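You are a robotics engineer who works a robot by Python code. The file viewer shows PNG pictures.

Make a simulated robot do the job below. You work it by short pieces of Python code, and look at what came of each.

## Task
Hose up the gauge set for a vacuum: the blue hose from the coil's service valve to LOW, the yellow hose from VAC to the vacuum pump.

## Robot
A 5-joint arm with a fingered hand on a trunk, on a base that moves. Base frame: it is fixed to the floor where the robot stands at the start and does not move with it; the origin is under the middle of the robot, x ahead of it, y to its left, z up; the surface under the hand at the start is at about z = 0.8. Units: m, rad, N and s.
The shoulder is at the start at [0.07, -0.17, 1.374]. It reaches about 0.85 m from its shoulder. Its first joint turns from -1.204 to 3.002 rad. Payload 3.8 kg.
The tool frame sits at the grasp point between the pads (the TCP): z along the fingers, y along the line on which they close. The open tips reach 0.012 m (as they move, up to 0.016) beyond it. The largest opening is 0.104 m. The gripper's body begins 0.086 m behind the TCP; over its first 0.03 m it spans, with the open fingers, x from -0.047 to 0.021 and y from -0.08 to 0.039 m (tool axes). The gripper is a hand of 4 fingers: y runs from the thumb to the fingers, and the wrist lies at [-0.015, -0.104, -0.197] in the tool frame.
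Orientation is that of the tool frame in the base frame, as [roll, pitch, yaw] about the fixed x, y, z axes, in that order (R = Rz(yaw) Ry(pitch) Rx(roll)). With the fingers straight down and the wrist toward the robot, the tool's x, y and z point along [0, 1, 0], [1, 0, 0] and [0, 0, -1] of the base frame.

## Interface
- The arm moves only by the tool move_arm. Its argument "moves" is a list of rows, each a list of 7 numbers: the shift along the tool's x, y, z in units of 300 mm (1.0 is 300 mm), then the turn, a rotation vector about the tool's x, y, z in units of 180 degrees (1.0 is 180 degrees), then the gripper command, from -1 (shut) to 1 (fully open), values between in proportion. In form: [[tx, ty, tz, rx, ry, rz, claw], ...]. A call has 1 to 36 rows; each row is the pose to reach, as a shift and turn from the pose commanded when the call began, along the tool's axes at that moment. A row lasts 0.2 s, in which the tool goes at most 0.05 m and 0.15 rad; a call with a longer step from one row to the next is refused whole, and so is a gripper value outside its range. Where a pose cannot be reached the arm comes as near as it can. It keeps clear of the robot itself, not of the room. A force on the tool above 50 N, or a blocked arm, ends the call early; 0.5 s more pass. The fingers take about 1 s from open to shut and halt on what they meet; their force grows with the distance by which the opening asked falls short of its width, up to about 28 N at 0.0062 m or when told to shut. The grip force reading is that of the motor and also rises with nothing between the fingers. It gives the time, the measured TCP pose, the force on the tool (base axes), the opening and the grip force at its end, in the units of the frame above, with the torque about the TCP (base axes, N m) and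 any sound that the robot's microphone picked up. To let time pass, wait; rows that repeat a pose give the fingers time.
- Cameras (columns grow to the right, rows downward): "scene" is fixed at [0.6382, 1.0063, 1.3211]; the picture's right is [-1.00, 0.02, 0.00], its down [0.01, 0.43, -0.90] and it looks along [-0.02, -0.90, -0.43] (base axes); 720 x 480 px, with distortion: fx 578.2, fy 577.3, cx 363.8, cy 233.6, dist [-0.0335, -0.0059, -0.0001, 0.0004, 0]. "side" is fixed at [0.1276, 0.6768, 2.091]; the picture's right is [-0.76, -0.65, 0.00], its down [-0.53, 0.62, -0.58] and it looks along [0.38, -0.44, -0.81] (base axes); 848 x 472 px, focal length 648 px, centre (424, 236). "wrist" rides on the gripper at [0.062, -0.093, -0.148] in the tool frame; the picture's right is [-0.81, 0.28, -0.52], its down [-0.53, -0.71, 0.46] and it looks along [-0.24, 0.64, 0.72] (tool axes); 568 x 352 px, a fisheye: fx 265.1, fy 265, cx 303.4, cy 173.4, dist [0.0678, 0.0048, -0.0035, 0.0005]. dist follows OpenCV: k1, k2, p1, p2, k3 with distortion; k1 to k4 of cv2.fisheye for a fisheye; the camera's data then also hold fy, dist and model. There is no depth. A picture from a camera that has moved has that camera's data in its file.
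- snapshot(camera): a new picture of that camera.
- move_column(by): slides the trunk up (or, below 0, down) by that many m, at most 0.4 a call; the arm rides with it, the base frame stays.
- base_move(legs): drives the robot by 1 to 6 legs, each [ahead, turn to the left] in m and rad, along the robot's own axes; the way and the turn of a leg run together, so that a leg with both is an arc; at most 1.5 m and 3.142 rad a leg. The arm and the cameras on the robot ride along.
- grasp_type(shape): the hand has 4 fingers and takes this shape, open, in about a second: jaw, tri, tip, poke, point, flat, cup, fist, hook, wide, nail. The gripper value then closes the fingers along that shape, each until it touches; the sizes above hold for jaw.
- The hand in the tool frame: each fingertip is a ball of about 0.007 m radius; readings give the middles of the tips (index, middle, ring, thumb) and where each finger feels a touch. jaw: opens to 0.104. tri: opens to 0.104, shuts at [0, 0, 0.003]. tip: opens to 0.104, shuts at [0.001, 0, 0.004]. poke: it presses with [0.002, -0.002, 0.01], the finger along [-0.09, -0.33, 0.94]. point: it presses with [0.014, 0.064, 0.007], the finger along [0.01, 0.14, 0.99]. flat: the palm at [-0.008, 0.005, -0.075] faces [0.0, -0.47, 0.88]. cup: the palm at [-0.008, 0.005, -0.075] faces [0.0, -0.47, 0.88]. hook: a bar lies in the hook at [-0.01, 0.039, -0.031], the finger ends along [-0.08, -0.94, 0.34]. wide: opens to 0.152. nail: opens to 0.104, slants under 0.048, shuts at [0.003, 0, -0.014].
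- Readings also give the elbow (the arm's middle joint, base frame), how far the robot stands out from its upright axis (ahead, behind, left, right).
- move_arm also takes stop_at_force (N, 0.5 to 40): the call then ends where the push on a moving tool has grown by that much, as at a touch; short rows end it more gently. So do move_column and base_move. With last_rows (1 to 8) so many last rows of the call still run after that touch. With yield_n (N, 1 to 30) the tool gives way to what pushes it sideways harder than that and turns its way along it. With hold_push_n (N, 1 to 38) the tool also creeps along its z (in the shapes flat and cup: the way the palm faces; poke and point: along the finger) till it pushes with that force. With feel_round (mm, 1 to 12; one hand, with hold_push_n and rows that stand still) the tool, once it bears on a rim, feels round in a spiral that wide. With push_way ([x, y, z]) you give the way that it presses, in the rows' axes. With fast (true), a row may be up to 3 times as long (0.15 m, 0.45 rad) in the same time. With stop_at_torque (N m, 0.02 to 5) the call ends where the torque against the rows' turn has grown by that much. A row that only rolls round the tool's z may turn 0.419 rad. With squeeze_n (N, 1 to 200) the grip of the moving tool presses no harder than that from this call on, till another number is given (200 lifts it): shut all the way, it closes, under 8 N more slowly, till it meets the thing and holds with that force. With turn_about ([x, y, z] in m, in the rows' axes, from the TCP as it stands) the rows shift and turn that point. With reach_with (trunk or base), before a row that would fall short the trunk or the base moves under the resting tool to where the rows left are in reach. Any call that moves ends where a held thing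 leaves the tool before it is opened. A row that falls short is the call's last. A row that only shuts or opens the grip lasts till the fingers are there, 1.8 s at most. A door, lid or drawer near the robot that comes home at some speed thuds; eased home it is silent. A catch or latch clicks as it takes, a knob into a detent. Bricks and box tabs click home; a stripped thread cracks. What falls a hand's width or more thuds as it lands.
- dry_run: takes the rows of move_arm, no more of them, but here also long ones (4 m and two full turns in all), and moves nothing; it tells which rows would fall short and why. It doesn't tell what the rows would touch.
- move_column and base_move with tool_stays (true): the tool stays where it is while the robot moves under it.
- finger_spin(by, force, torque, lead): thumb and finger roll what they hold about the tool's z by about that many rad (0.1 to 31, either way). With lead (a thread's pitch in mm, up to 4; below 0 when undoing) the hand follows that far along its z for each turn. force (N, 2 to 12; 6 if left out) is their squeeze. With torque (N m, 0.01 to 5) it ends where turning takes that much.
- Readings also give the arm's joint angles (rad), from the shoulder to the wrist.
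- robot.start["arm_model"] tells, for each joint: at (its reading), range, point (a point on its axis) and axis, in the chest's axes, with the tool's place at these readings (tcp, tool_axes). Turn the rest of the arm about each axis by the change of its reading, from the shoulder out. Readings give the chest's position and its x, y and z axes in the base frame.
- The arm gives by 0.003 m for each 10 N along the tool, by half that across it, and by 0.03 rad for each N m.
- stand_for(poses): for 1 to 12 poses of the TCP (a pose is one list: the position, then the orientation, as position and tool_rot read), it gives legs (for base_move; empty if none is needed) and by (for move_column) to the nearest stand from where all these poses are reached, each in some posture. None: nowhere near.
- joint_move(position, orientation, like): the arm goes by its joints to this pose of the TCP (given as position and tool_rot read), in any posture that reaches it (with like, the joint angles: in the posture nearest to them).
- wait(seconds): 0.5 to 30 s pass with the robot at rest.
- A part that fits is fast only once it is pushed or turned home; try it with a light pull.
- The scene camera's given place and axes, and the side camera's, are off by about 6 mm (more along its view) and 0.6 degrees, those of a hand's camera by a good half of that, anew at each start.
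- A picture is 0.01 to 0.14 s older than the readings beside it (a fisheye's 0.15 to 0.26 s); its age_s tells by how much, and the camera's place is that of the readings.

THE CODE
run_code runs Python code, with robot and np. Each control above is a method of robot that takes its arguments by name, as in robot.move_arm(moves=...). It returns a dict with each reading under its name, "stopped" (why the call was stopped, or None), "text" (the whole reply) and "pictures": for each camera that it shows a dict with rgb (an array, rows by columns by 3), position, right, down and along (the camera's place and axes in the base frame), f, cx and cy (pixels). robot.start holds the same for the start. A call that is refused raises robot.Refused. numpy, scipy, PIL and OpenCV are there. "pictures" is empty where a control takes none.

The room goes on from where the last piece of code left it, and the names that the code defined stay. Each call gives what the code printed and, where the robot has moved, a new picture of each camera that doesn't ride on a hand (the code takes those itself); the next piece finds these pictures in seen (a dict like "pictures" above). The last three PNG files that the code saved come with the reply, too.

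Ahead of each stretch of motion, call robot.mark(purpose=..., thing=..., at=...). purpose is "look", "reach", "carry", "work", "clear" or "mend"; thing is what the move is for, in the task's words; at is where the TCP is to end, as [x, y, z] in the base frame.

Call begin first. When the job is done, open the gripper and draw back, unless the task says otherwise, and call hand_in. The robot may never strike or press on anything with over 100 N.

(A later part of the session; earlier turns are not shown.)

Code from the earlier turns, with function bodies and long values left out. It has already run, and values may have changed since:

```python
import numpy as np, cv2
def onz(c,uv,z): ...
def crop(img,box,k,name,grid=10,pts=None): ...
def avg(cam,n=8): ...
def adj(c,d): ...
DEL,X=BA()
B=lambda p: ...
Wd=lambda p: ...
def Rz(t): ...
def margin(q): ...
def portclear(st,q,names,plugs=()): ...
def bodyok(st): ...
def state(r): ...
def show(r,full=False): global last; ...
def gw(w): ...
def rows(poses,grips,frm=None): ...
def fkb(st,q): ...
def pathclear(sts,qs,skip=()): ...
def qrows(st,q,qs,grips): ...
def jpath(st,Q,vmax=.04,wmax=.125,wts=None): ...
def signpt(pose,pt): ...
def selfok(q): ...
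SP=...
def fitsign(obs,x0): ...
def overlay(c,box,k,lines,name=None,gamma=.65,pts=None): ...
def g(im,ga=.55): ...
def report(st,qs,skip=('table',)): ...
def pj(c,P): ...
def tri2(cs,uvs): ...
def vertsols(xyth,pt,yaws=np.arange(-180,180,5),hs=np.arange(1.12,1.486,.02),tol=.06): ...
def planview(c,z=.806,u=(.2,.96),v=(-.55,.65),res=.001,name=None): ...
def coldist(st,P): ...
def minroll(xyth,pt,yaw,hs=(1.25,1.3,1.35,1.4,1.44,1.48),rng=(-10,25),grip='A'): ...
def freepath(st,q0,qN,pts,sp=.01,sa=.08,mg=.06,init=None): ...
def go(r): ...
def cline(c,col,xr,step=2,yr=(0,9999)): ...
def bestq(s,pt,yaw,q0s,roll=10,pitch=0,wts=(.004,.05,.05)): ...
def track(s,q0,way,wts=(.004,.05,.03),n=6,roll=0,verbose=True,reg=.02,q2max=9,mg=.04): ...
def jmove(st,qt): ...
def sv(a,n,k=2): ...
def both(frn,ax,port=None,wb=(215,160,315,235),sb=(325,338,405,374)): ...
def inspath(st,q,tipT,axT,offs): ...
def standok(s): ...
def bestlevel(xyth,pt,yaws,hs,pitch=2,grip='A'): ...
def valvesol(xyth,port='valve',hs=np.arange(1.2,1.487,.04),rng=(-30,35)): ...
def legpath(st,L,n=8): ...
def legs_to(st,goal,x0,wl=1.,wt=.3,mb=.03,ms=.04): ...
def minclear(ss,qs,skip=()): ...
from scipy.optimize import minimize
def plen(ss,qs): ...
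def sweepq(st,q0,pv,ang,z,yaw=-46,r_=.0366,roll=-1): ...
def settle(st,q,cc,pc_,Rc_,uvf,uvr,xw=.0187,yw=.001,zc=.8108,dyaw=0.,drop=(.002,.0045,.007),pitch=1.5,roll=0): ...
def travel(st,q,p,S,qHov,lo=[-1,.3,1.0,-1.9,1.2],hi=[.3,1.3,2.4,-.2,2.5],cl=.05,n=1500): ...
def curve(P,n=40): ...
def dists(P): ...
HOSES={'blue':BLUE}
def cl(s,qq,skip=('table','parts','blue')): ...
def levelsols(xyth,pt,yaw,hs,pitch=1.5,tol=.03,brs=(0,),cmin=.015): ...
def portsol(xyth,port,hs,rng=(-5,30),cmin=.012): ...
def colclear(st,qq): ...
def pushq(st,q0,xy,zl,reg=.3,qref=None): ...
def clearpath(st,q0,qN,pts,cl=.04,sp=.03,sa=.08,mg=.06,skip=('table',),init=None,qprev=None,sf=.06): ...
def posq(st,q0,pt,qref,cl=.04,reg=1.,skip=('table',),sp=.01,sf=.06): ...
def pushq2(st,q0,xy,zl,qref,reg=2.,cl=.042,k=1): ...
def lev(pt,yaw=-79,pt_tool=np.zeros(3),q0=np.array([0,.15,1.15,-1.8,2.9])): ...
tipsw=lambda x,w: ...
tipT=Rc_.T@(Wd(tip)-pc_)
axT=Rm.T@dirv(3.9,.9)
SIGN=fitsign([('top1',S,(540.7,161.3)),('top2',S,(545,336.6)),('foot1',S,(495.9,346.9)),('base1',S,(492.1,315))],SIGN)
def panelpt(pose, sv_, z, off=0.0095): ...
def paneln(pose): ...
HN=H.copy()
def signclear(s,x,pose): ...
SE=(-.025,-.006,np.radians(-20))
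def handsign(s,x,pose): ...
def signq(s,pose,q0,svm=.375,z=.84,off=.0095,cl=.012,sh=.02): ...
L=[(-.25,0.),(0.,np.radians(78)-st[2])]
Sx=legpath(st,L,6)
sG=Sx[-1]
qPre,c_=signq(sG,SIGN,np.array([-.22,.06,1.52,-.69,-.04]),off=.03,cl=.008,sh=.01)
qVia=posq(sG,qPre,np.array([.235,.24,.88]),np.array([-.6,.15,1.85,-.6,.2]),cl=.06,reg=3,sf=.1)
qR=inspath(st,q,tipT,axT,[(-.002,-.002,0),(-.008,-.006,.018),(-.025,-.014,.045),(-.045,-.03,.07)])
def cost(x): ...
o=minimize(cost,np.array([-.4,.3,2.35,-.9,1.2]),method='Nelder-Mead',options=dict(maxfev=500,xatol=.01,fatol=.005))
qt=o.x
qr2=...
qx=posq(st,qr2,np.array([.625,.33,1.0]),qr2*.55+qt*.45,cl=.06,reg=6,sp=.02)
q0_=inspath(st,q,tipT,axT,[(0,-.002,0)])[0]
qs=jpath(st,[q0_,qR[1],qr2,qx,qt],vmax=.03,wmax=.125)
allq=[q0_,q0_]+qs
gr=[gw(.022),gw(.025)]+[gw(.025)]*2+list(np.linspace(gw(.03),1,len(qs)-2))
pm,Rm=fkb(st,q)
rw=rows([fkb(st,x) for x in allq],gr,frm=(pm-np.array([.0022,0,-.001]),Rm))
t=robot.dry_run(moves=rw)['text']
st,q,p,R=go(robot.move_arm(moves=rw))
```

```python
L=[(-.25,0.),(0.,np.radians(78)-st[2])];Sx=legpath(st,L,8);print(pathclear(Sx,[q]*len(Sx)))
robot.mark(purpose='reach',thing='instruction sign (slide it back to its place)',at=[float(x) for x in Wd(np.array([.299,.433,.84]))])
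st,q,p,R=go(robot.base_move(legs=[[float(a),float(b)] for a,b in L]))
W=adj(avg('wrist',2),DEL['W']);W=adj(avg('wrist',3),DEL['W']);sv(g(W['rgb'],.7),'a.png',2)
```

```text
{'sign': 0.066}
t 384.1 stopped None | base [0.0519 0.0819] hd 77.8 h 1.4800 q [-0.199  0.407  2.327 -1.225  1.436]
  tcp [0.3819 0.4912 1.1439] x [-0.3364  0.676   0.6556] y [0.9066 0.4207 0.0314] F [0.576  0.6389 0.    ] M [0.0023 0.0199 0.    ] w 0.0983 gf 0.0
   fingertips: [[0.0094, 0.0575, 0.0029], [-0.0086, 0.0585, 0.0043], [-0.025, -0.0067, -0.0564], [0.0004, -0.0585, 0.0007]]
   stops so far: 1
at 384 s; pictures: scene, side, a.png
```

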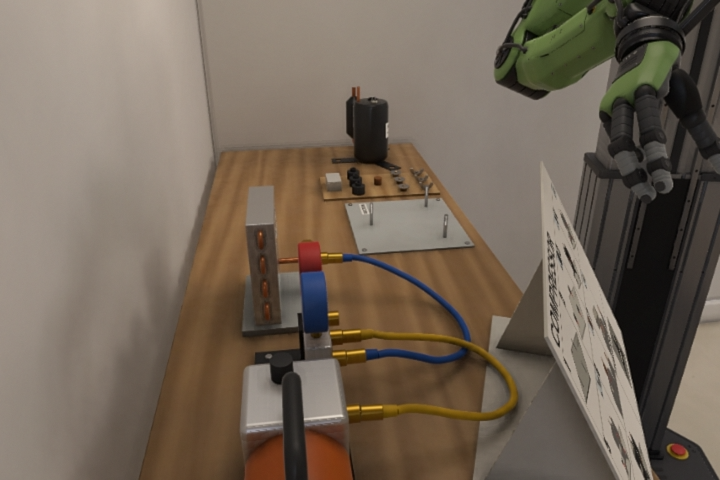

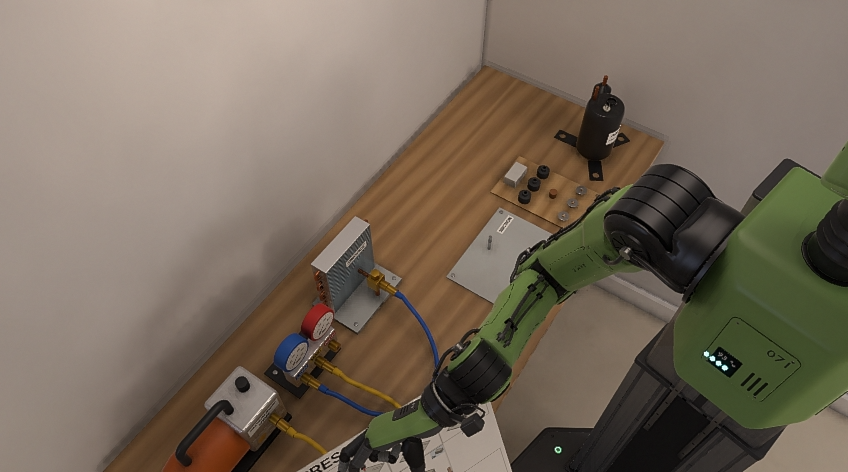

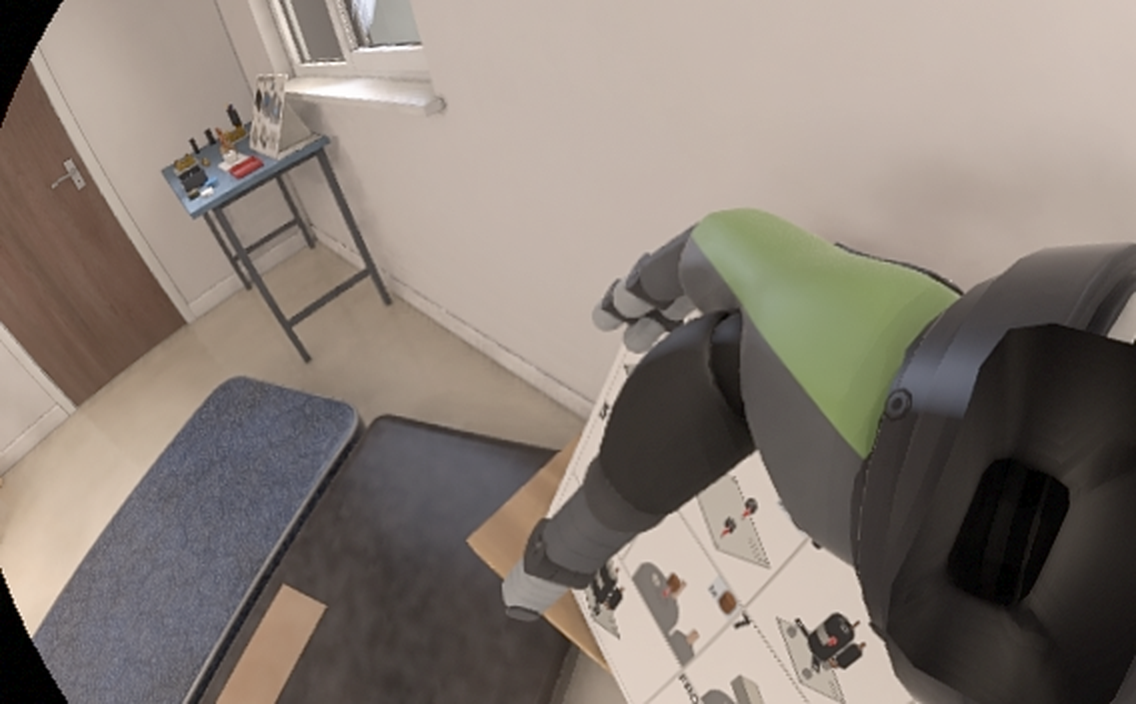

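```python
for uv in[(235,271),(200,351),(270,351),(290,320),(190,210)]: print(uv,[B(onz(W,uv,z)).round(2).tolist() for z in(.8,.5)])
HO=np.vstack([HN[:18],HN[52:],[[.006,.059,.003,.007],[-.028,.06,0,.007],[0,-.06,.002,.007],[.008,.066,-.03,.009],[-.031,.066,-.025,.008],[-.034,.055,-.05,.009],[.01,.055,-.055,.009],[-.037,.022,-.072,.009],[0,-.062,-.03,.01],[.005,-.055,-.06,.013],[.008,-.035,-.095,.016]]])
H=HO
qPre,c_=signq(st,SIGN,qPre,off=.03,cl=.008,sh=.01);report(st,[qPre])
pP=fkb(st,qPre)[0];pts=curve([p,(.335,.475,1.04),(.295,.445,.93),pP],6)[1:-1];ref=np.linspace(q,qPre,6)[1:-1];Q=[q]
for a,b in zip(pts,ref): Q.append(posq(st,b,a,b,cl=.06,reg=8,sp=.03,sf=.1))
Q.append(qPre);qs=jpath(st,Q,vmax=.035,wmax=.125);report(st,qs)
```

```text
(235, 271) [[0.36, 0.71, 0.8], [0.38, 0.9, 0.5]]
(200, 351) [[0.2, 0.64, 0.8], [0.13, 0.78, 0.5]]
(270, 351) [[0.29, 0.54, 0.8], [0.28, 0.63, 0.5]]
(290, 320) [[0.36, 0.55, 0.8], [0.38, 0.65, 0.5]]
(190, 210) [[0.38, 0.95, 0.8], [0.42, 1.29, 0.5]]
[-0.2   0.02  1.52 -0.69 -0.05] [0.299 0.433 0.84 ] [171.  -3.  -2.] self 0.16 {'sign': 0.02, 'gus0': 0.031}
[-0.2   0.39  2.3  -1.2   1.38] [0.38  0.49  1.132] [118.  39.   2.] self 0.53 {'sign': 0.077}
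[-0.21  0.34  2.24 -1.16  1.25] [0.373 0.49  1.106] [122.  36.   3.] self 0.48 {'sign': 0.066}
[-0.22  0.28  2.18 -1.11  1.11] [0.363 0.488 1.076] [127.  32.   4.] self 0.42 {'sign': 0.061}
[-0.23  0.22  2.12 -1.06  0.97] [0.351 0.485 1.048] [132.  28.   4.] self 0.36 {'sign': 0.06}
[-0.24  0.17  2.05 -1.01  0.82] [0.338 0.481 1.019] [136.  24.   4.] self 0.31 {'sign': 0.06}
[-0.24  0.13  1.98 -0.96  0.69] [0.325 0.476 0.991] [141.  20.   4.] self 0.27 {'sign': 0.06}
[-0.24  0.08  1.91 -0.92  0.55] [0.311 0.471 0.964] [146.  17.   3.] self 0.22 {'sign': 0.06}
[-0.24  0.04  1.84 -0.87  0.4 ] [0.297 0.467 0.938] [151.  13.   3.] self 0.18 {'sign': 0.062}
[-0.24  0.01  1.77 -0.82  0.27] [0.287 0.462 0.914] [156.  10.   3.] self 0.15 {'sign': 0.062}
[-0.23 -0.    1.69 -0.78  0.16] [0.285 0.455 0.89 ] [161.   6.   2.] self 0.14 {'sign': 0.054}
[-0.22  0.01  1.61 -0.74  0.05] [0.29  0.445 0.866] [165.   2.   0.] self 0.15 {'sign': 0.04, 'gus0': 0.058}
[-0.21  0.01  1.54 -0.71 -0.03] [0.296 0.436 0.847] [169.  -2.  -1.] self 0.15 {'sign': 0.026, 'gus0': 0.039}
[-0.2   0.02  1.52 -0.69 -0.05] [0.299 0.433 0.84 ] [171.  -3.  -2.] self 0.16 {'sign': 0.02, 'gus0': 0.031}
at 384 s; pictures: none, as the robot has not moved
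```

```python
st,q,p,R=go(robot.grasp_type(shape='jaw'))
Q[0]=q;qs=jpath(st,Q,vmax=.035,wmax=.125)
rw=qrows(st,q,qs,[1]*len(qs));t=robot.dry_run(moves=rw)['text'];print(len(rw),t);assert 'every row' in t
st,q,p,R=go(robot.move_arm(moves=rw))
W=adj(avg('wrist',2),DEL['W']);W=adj(avg('wrist',4),DEL['W'])
overlay(W,(0,0,568,352),3,[pj(W,np.linspace(signpt(SIGN,SP['bot1']),signpt(SIGN,[.4301,.627,.804]),20))],'a.png')
```

```text
t 384.9 stopped None | base [0.0519 0.0816] hd 77.8 h 1.4800 q [-0.197  0.407  2.327 -1.225  1.436]
  tcp [0.382  0.4911 1.1439] x [-0.3364  0.676   0.6556] y [0.9066 0.4207 0.0314] F [-0.0025 -0.9055 -0.2   ] M [ 0.0596 -0.0068  0.    ] w 0.0991 gf 0.0
   fingertips: [[0.0061, 0.0593, 0.0035], [-0.0112, 0.0586, 0.0045], [-0.0273, 0.0553, 0.001], [0.0, -0.0597, 0.0021]]
   stops so far: 1
13 every row is in reach
fingertips at the last pose, as now bent (base frame): [[0.245, 0.523, 0.835], [0.262, 0.522, 0.835], [0.277, 0.517, 0.839], [0.244, 0.405, 0.84]]
t 388.1 stopped None | base [0.0517 0.0817] hd 77.8 h 1.4800 q [-0.201  0.017  1.511 -0.693 -0.052]
  tcp [0.2978 0.4345 0.84  ] x [-0.9848  0.1671 -0.047 ] y [ 0.1686  0.9852 -0.0306] F [0.4201 0.1534 0.3   ] M [-0.0409 -0.0054 -0.02  ] w 0.0966 gf 0.1
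   fingertips: [[0.0061, 0.0593, 0.0035], [-0.0112, 0.0586, 0.0045], [-0.0288, 0.06, 0.0013], [0.0, -0.0597, 0.0021]]
   joints allow a turn about the tool's z of: [0.0, 0.0]
   stops so far: 1
at 389 s; pictures: scene, side, a.png
```

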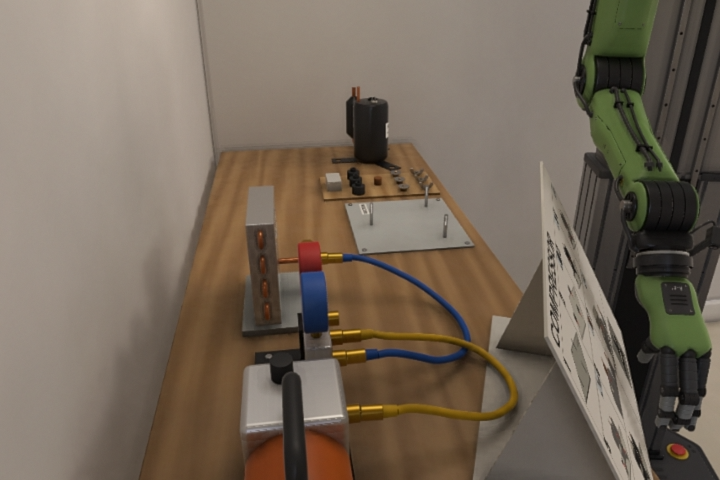

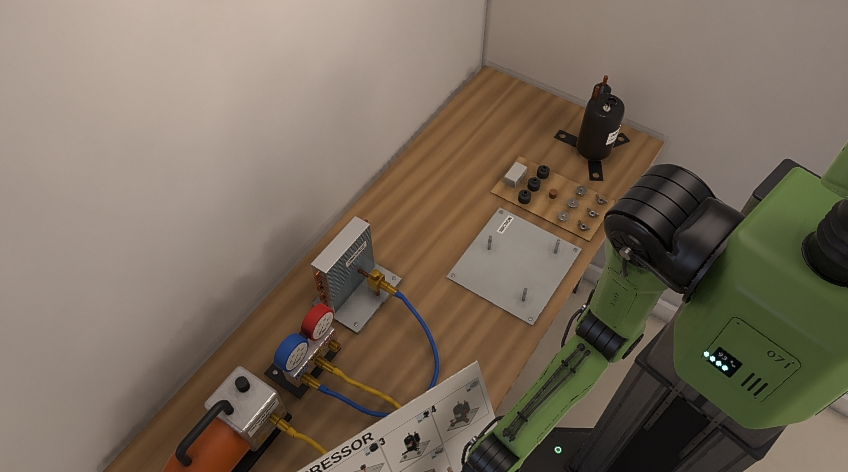

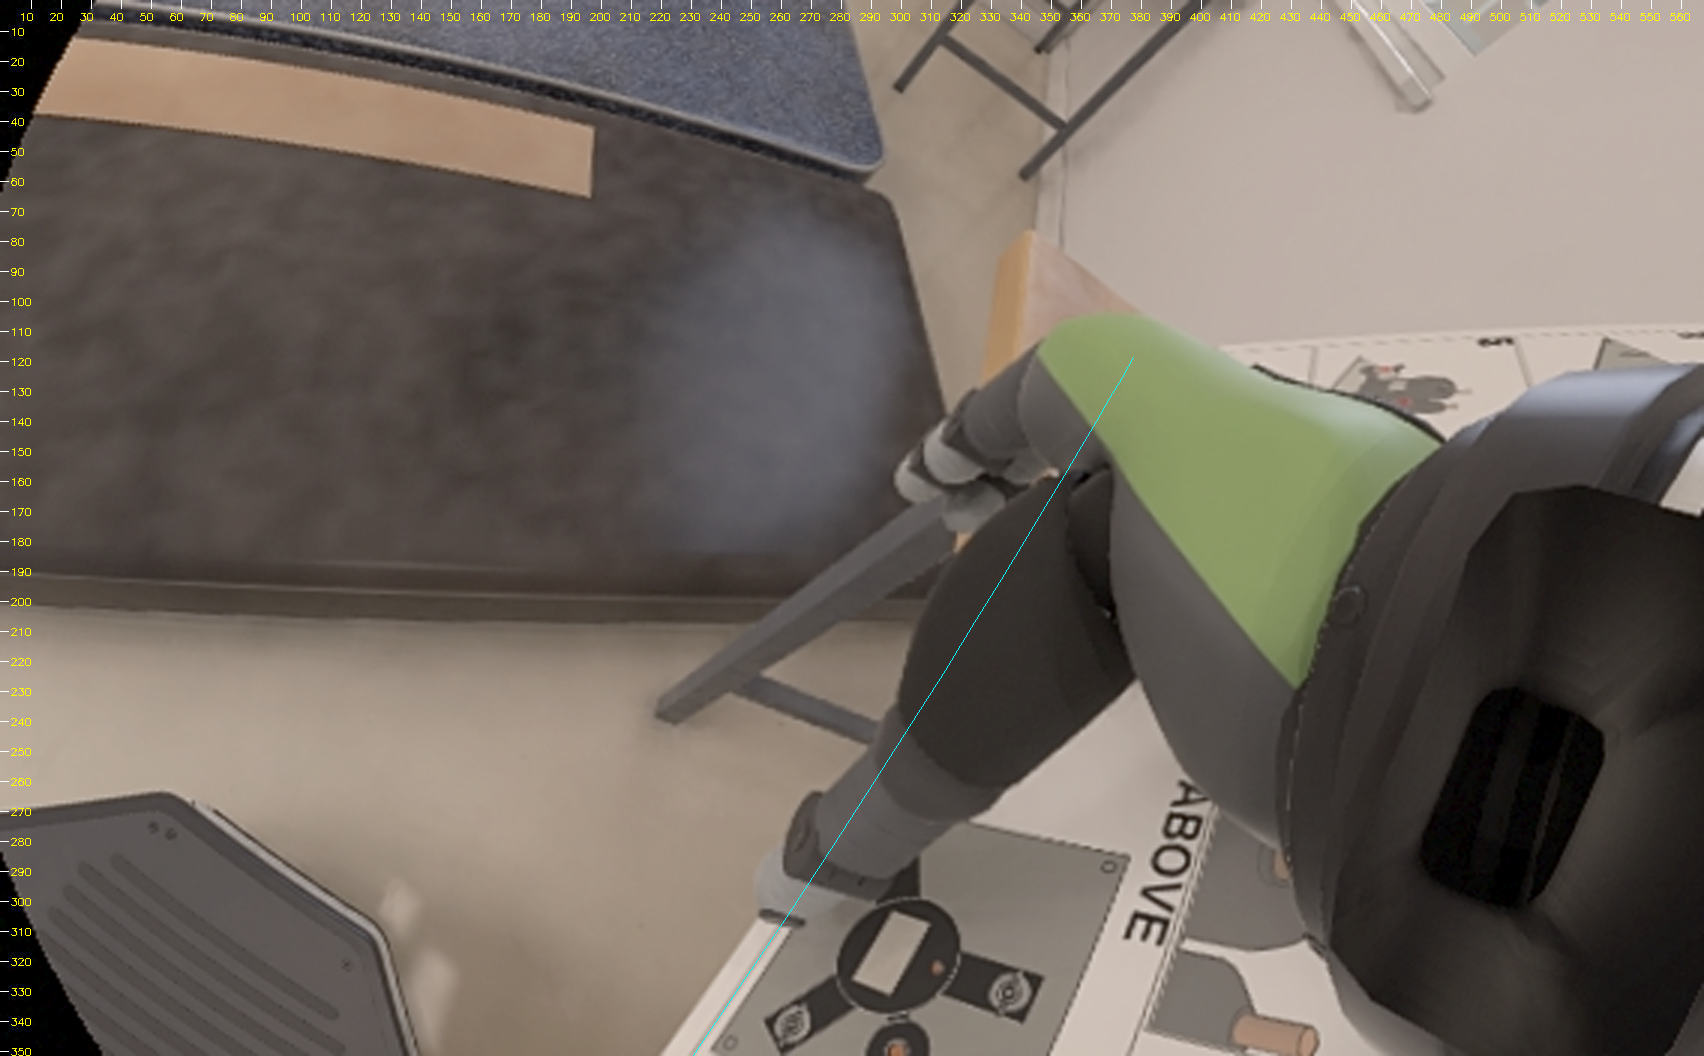

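```python
S0=np.array(SIGN);SEa=np.array(SE)
Q=[q];x=q
for f in(0,.2,.4,.6):
    x,c_=signq(st,tuple(S0+(SEa-S0)*f),x,cl=.008,sh=.01);Q.append(x)
qs=jpath(st,Q,vmax=.005,wmax=.05);print(len(qs));report(st,Q,skip=('table','sign','gus0','gus1'))
rw=qrows(st,q,qs,[1]*len(qs));t=robot.dry_run(moves=rw)['text'];assert 'every row' in t
robot.mark(purpose='work',thing='instruction sign (slide it back to its place)',at=[float(v) for v in Wd(np.array([.392,.403,.84]))])
st,q,p,R=show(robot.move_arm(moves=rw,stop_at_force=7))
S=adj(avg('scene',6),DEL['S']);crop(g(S['rgb'],.7),(400,145,560,440),4,'a.png');crop(g(S['rgb'],.7),(390,280,530,430),8,'b.png');
```

```text
17
[-0.2   0.02  1.51 -0.69 -0.05] [0.298 0.433 0.839] [170.  -3.  -2.] self 0.16 {}
[-0.21  0.06  1.52 -0.7  -0.04] [0.321 0.424 0.84 ] [171.  -5.  -2.] self 0.20 {}
[-0.21  0.09  1.52 -0.7  -0.05] [0.335 0.419 0.839] [171.  -7.  -2.] self 0.23 {}
[-0.21  0.12  1.52 -0.7  -0.05] [0.35  0.415 0.839] [172.  -8.  -3.] self 0.26 {}
[-0.21  0.14  1.51 -0.7  -0.06] [0.365 0.411 0.839] [172. -10.  -3.] self 0.28 {}
t 394.7 stopped stopped in row 17: the force on the tool changed by as much as was asked; the commanded pose now lies on the row's line, as far along as the tool got | base [0.0504 0.0823] hd 77.8 h 1.4799 q [-0.211  0.138  1.529 -0.726 -0.044]
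  tcp [0.3599 0.4134 0.843 ] x [-0.9763  0.1466 -0.1593] y [ 0.1581  0.9855 -0.0618] F [-5.808   0.2591  2.7   ] M [-0.1445  0.0567 -0.35  ] w 0.092 gf 0.0
   fingertips: [[0.0061, 0.0593, 0.0035], [-0.0112, 0.0586, 0.0045], [-0.0271, 0.0592, -0.0004], [0.001, -0.056, 0.0009]]
   touch: [-, -, -, [-0.0038, -0.0619, 0.0082]]
   joints allow a turn about the tool's z of: [0.0, 0.0]
   stops so far: 1
   stopped in row 17: the force on the tool changed by as much as was asked; the commanded pose now lies on the row's line, as far along as the tool got
at 395 s; pictures: scene, side, a.png, b.png
```

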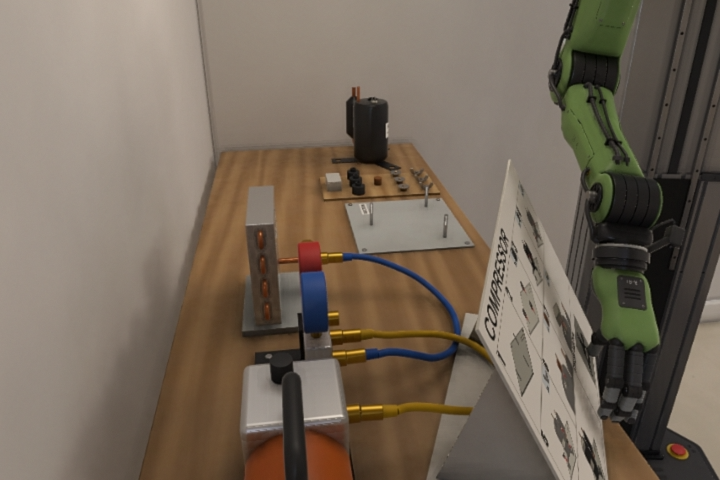

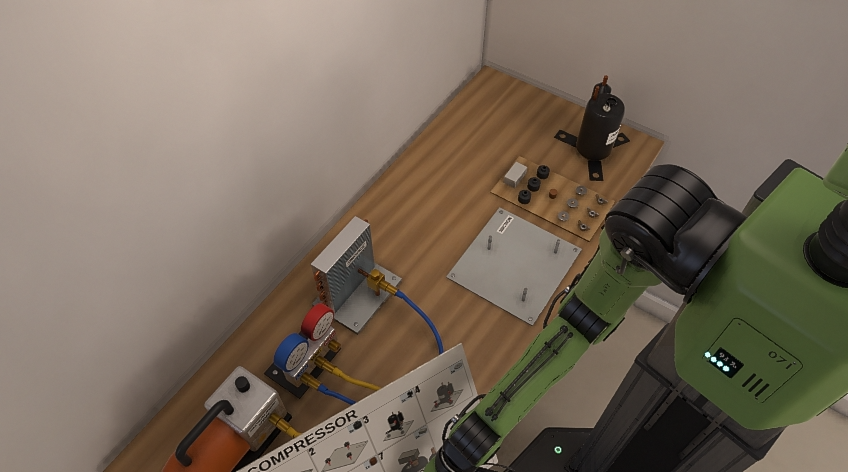

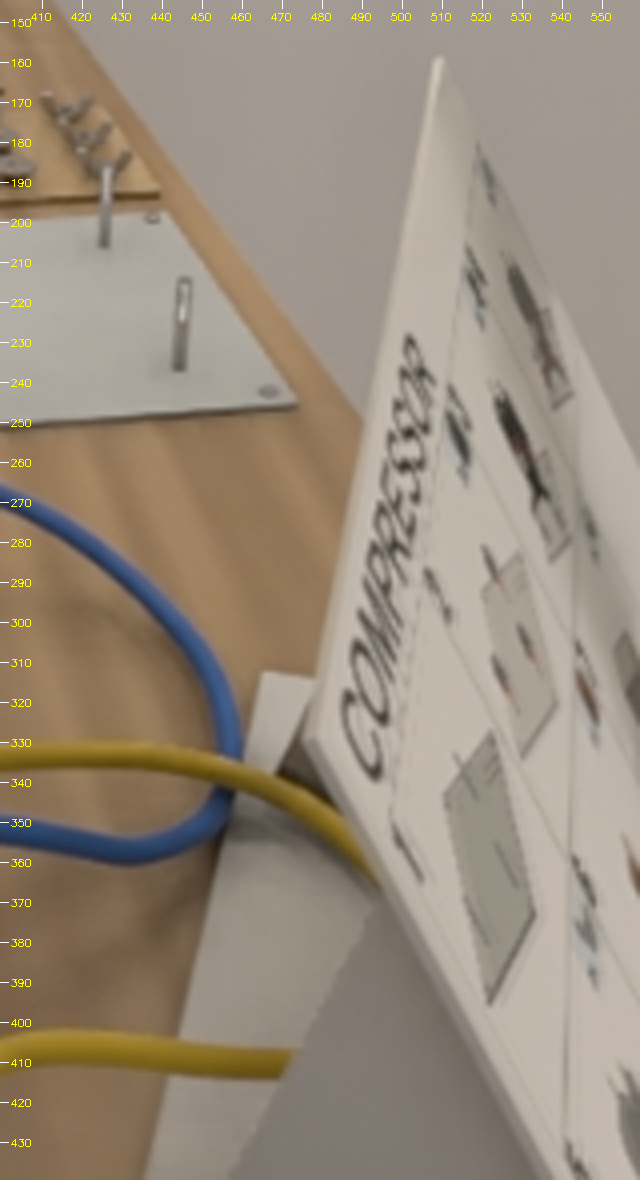

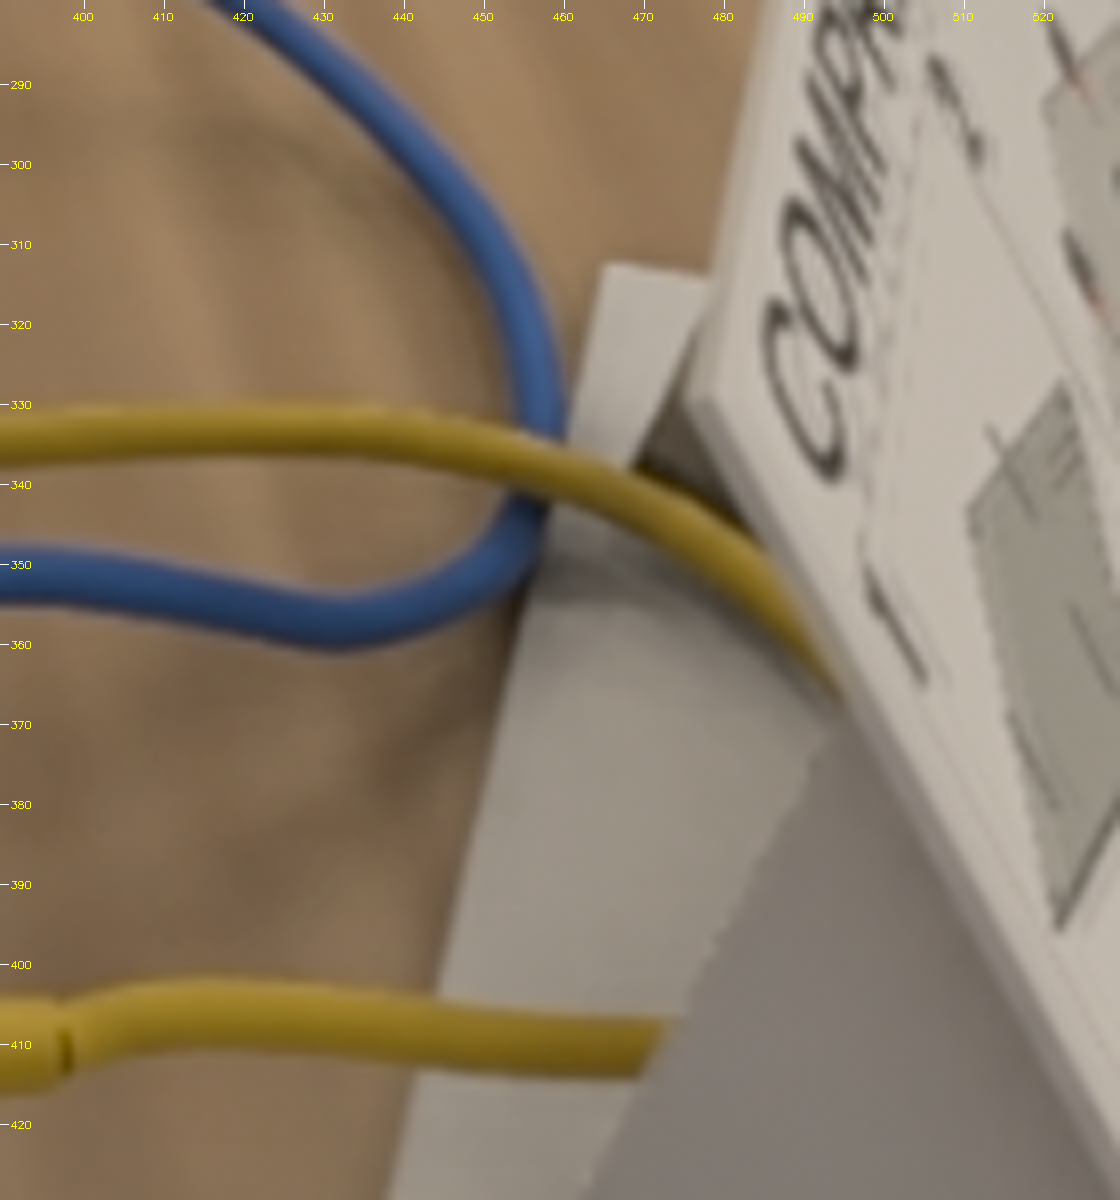

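```python
D=adj(avg('side',6),DEL['D']);crop(g(D['rgb'],.7),(400,310,500,400),10,'c.png')
SN=fitsign([('top1',S,(509.2,158.8)),('top2',S,(476,329.5)),('base1',S,(465.2,312.3))],SIGN)
for k in SP: print(k,signpt(SN,SP[k]).round(3))
print(pj(D,signpt(SN,SP['top1'])))
for uv in[(450,306),(456,325),(456,340),(450,351),(432,357)]: print('blue',uv,[B(onz(S,uv,z)).round(3).tolist() for z in(.808,.815)])
r=robot.snapshot(camera='scene');print(last['text'])
```

```text
sign du -0.0543 dv -0.0032 rot -23.7 res [-0.1  0.3 -0.   0.2  0.2 -0.7] centre-line shifts [0.0582, 0.0528, 0.0544, 0.0639]
top1 [0.438 0.199 1.062]
top2 [0.611 0.579 1.062]
foot1 [0.5   0.262 0.804]
foot2 [0.602 0.493 0.804]
base1 [0.475 0.182 0.804]
base2 [0.644 0.564 0.804]
bot1 [0.301 0.262 0.804]
[[460.4341 342.2945]]
blue (450, 306) [[0.497, 0.169, 0.808], [0.5, 0.179, 0.815]]
blue (456, 325) [[0.502, 0.221, 0.808], [0.506, 0.231, 0.815]]
blue (456, 340) [[0.513, 0.258, 0.808], [0.516, 0.267, 0.815]]
blue (450, 351) [[0.529, 0.282, 0.808], [0.532, 0.291, 0.815]]
blue (432, 357) [[0.558, 0.291, 0.808], [0.56, 0.3, 0.815]]
t: 394.7
position: [0.3108, 0.4515, 0.843]
tool_rot: [-3.079, 0.16, 3.106]
force: [-5.8, -0.4, 2.7]
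moment: [-0.15, 0.04, -0.35]
gripper_width: 0.092
gripper_force: 0.0
shape: jaw
fingertips: [[0.0061, 0.0593, 0.0035], [-0.0112, 0.0586, 0.0045], [-0.0271, 0.0592, -0.0004], [0.001, -0.056, 0.0009]]
touch: [-, -, -, [-0.0038, -0.0619, 0.0082]]
joint angles: [-0.211, 0.138, 0.0, 1.529, 0.0, -0.726, -0.044]
elbow: [0.257, 0.0941, 1.1453]
joints allow a turn about the tool's z of: [0.0, 0.0]
trunk travel left (down, up): [-0.933, 0.007]
robot x, y, heading: [0.0364, 0.0891, 1.473]
stands out: [0.467, 0.272, 0.309, 0.309]
chest position: [0.0408, 0.0875, 1.4799]
chest axes: [[0.0996, 0.995, 0.0003], [-0.995, 0.0996, -0.0011], [-0.0011, -0.0001, 1.0]]
stops so far: 1
stopped in row 17: the force on the tool changed by as much as was asked; the commanded pose now lies on the row's line, as far along as the tool got
at 399 s; pictures: c.png
```

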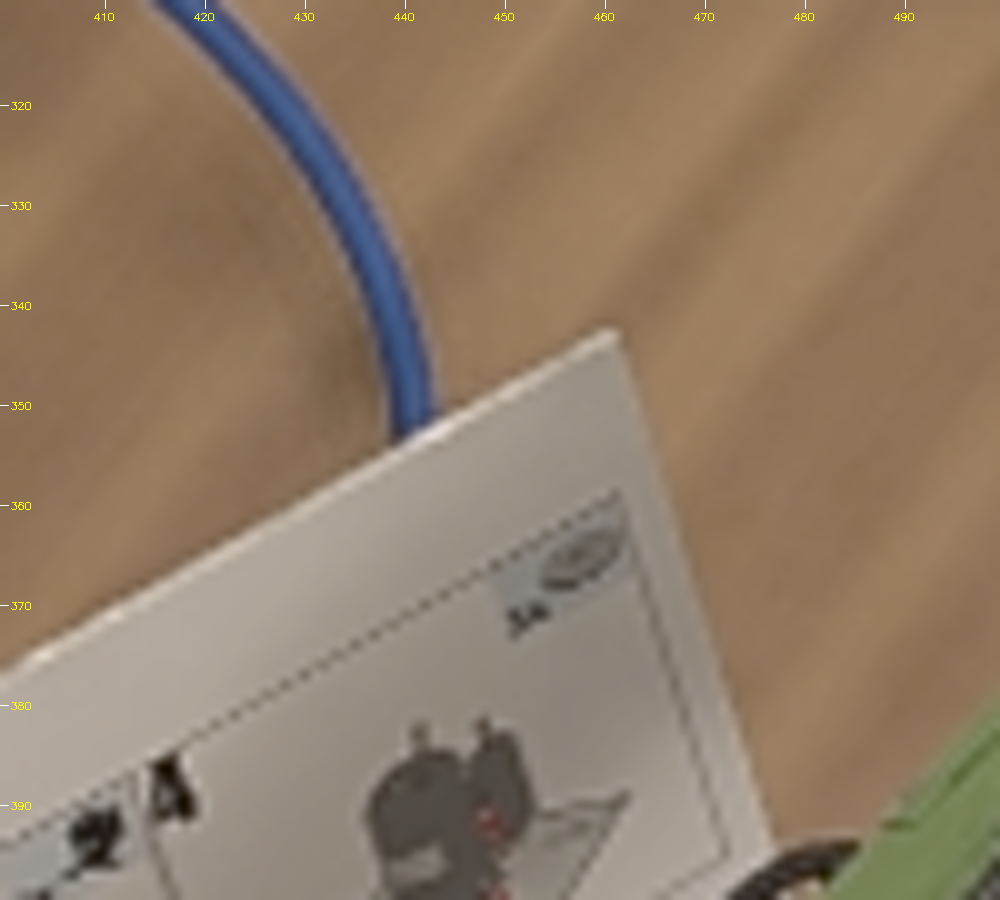

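```python
T=p+np.array(last['fingertips'])@R.T;n=paneln(SN);c0=panelpt(SN,.375,.84,0);al=Rz(SN[2])@np.array([0,1.,0])
print(T.round(4),((T-c0)@n).round(4),((T-c0)@al+.375).round(3))
print(fkb(st,q)[0],p)
crop(g(S['rgb'],.6),(560,320,680,440),9,'a.png');crop(g(S['rgb'],.6),(300,230,480,430),6,'b.png');
```

```text
[[0.3638 0.4724 0.8349]
 [0.3808 0.4691 0.8367]
 [0.3957 0.4678 0.8441]
 [0.3502 0.3583 0.8454]] [0.0408 0.0272 0.0186 0.0171] [0.427 0.431 0.436 0.317]
[0.3607 0.4129 0.8427] [0.3599 0.4134 0.843 ]
at 399 s; pictures: a.png, b.png
```

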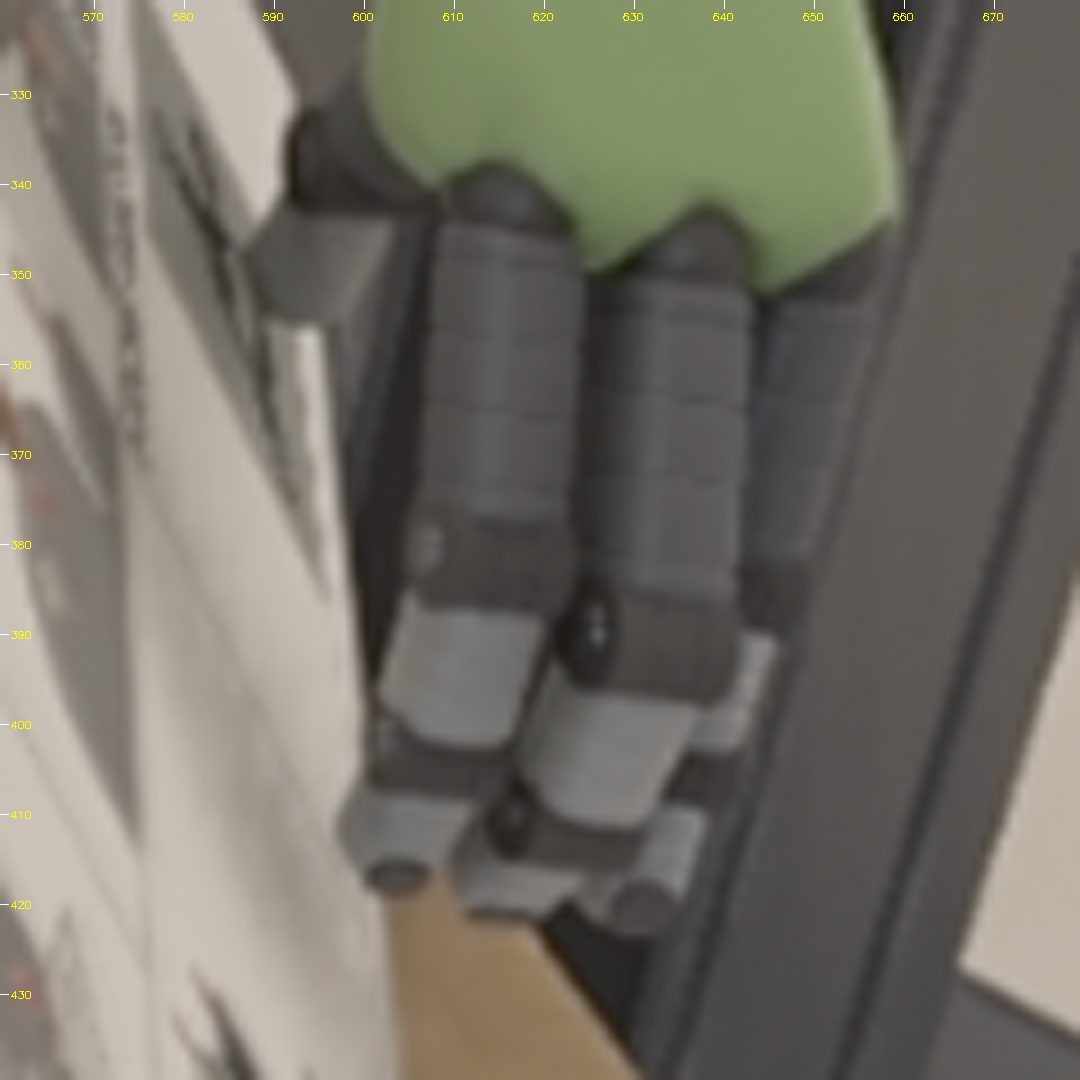

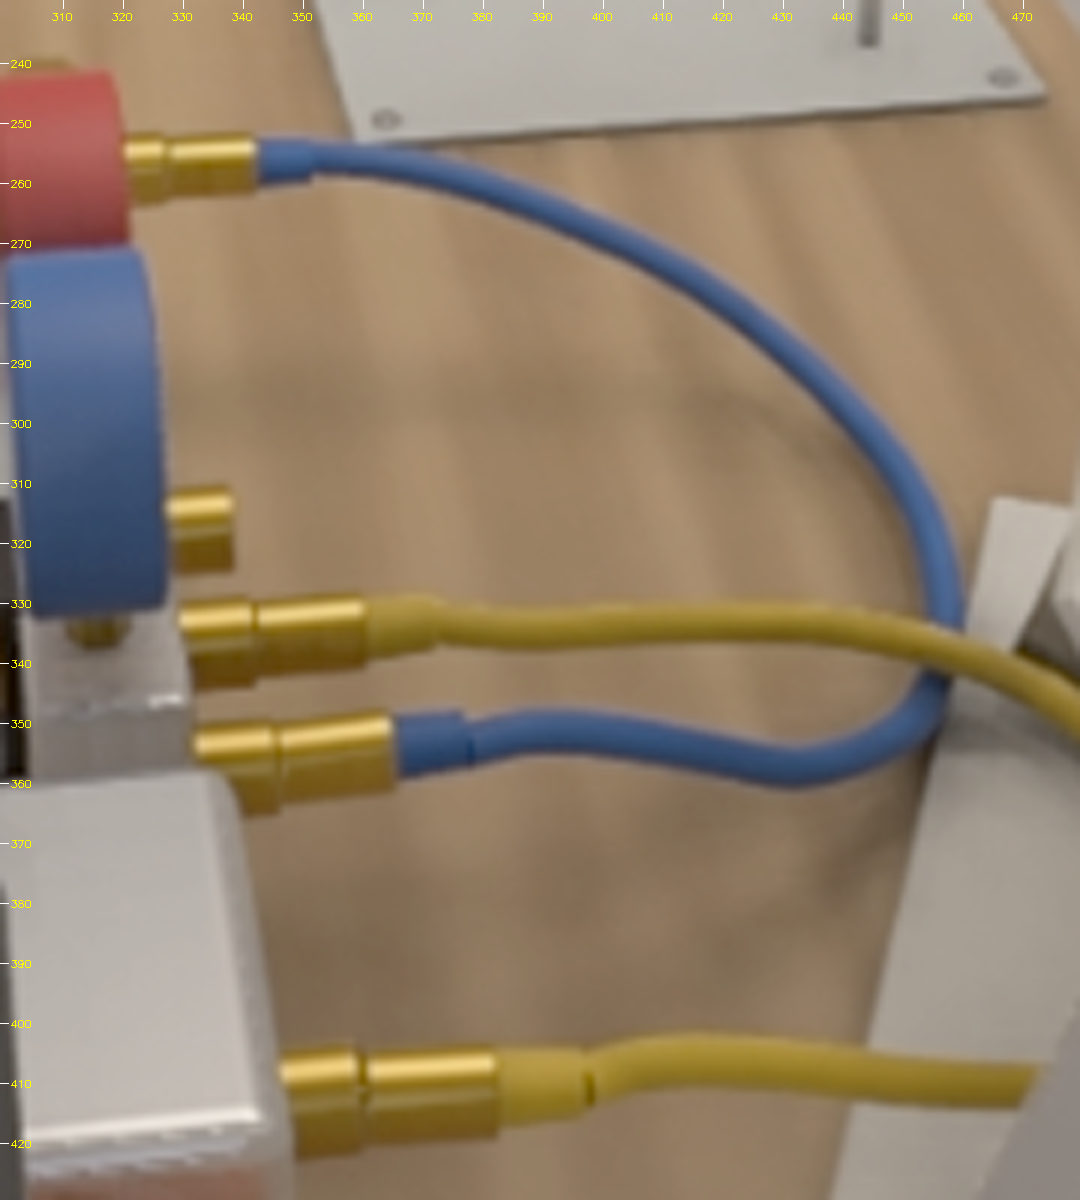

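```python
TW=np.array([[-.028,.06,0],[-.003,-.06,.002]])
x1,_=signq(st,SN,q,svm=.372,z=.843,off=.024,cl=.008,sh=.01);x2,_=signq(st,SN,x1,svm=.35,z=.84,off=.027,cl=.008,sh=.01);x3,_=signq(st,SN,x2,svm=.33,z=.836,off=.024,cl=.008,sh=.01)
qs=jpath(st,[q,x1],vmax=.004)+jpath(st,[x1,x2,x3],vmax=.012);report(st,qs,skip=('sign','gus0','gus1'));print(fkb(st,q)[0])
rw=qrows(st,q,qs,[1]*len(qs));t=robot.dry_run(moves=rw)['text'];assert 'every row' in t
st,q,p,R=show(robot.move_arm(moves=rw,stop_at_force=8))
S=adj(avg('scene',6),DEL['S']);crop(g(S['rgb'],.7),(400,145,560,440),4,'a.png');crop(g(S['rgb'],.7),(390,280,530,430),8,'b.png');
```

```text
[-0.21  0.14  1.53 -0.72 -0.04] [0.36  0.413 0.843] [171.  -9.  -3.] self 0.28 {'table': 0.026}
[-0.21  0.13  1.53 -0.72 -0.02] [0.357 0.414 0.843] [171.  -8.  -3.] self 0.27 {'table': 0.027}
[-0.22  0.13  1.53 -0.72 -0.01] [0.354 0.414 0.842] [170.  -8.  -3.] self 0.27 {'table': 0.027}
[-0.22  0.13  1.53 -0.71  0.01] [0.352 0.415 0.842] [169.  -7.  -2.] self 0.27 {'table': 0.027}
[-0.22  0.12  1.53 -0.71  0.02] [0.349 0.415 0.842] [168.  -6.  -2.] self 0.26 {'table': 0.027}
[-0.22  0.12  1.53 -0.71  0.03] [0.349 0.415 0.842] [168.  -6.  -2.] self 0.26 {'table': 0.028}
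[-0.23  0.12  1.54 -0.7   0.03] [0.346 0.413 0.842] [168.  -6.  -2.] self 0.26 {'table': 0.027}
[-0.25  0.11  1.55 -0.69  0.03] [0.341 0.406 0.841] [168.  -5.  -2.] self 0.25 {'table': 0.026}
[-0.28  0.11  1.57 -0.68  0.03] [0.335 0.398 0.84 ] [168.  -5.  -2.] self 0.23 {'table': 0.025}
[-0.3   0.11  1.58 -0.67  0.03] [0.331 0.389 0.838] [168.  -5.  -2.] self 0.20 {'table': 0.023}
[-0.32  0.11  1.59 -0.66  0.03] [0.329 0.381 0.836] [168.  -5.  -2.] self 0.19 {'table': 0.022}
[-0.33  0.11  1.59 -0.65  0.04] [0.328 0.379 0.836] [168.  -5.  -2.] self 0.18 {'table': 0.021}
[0.3607 0.4129 0.8427]
t 404.2 stopped None | base [0.0522 0.0836] hd 77.8 h 1.4806 q [-0.33   0.105  1.578 -0.632  0.014]
  tcp [0.3293 0.3778 0.8321] x [-0.9774  0.19   -0.0929] y [ 0.1936  0.9806 -0.0315] F [-0.1786 -0.6842 -0.1   ] M [ 0.0187 -0.0122  0.03  ] w 0.0958 gf 0.1
   fingertips: [[0.0061, 0.0593, 0.0035], [-0.0112, 0.0586, 0.0045], [-0.0271, 0.0592, -0.0004], [-0.0001, -0.0601, 0.0011]]
   joints allow a turn about the tool's z of: [0.0, 0.0]
   stops so far: 1
at 405 s; pictures: scene, side, a.png, b.png
```

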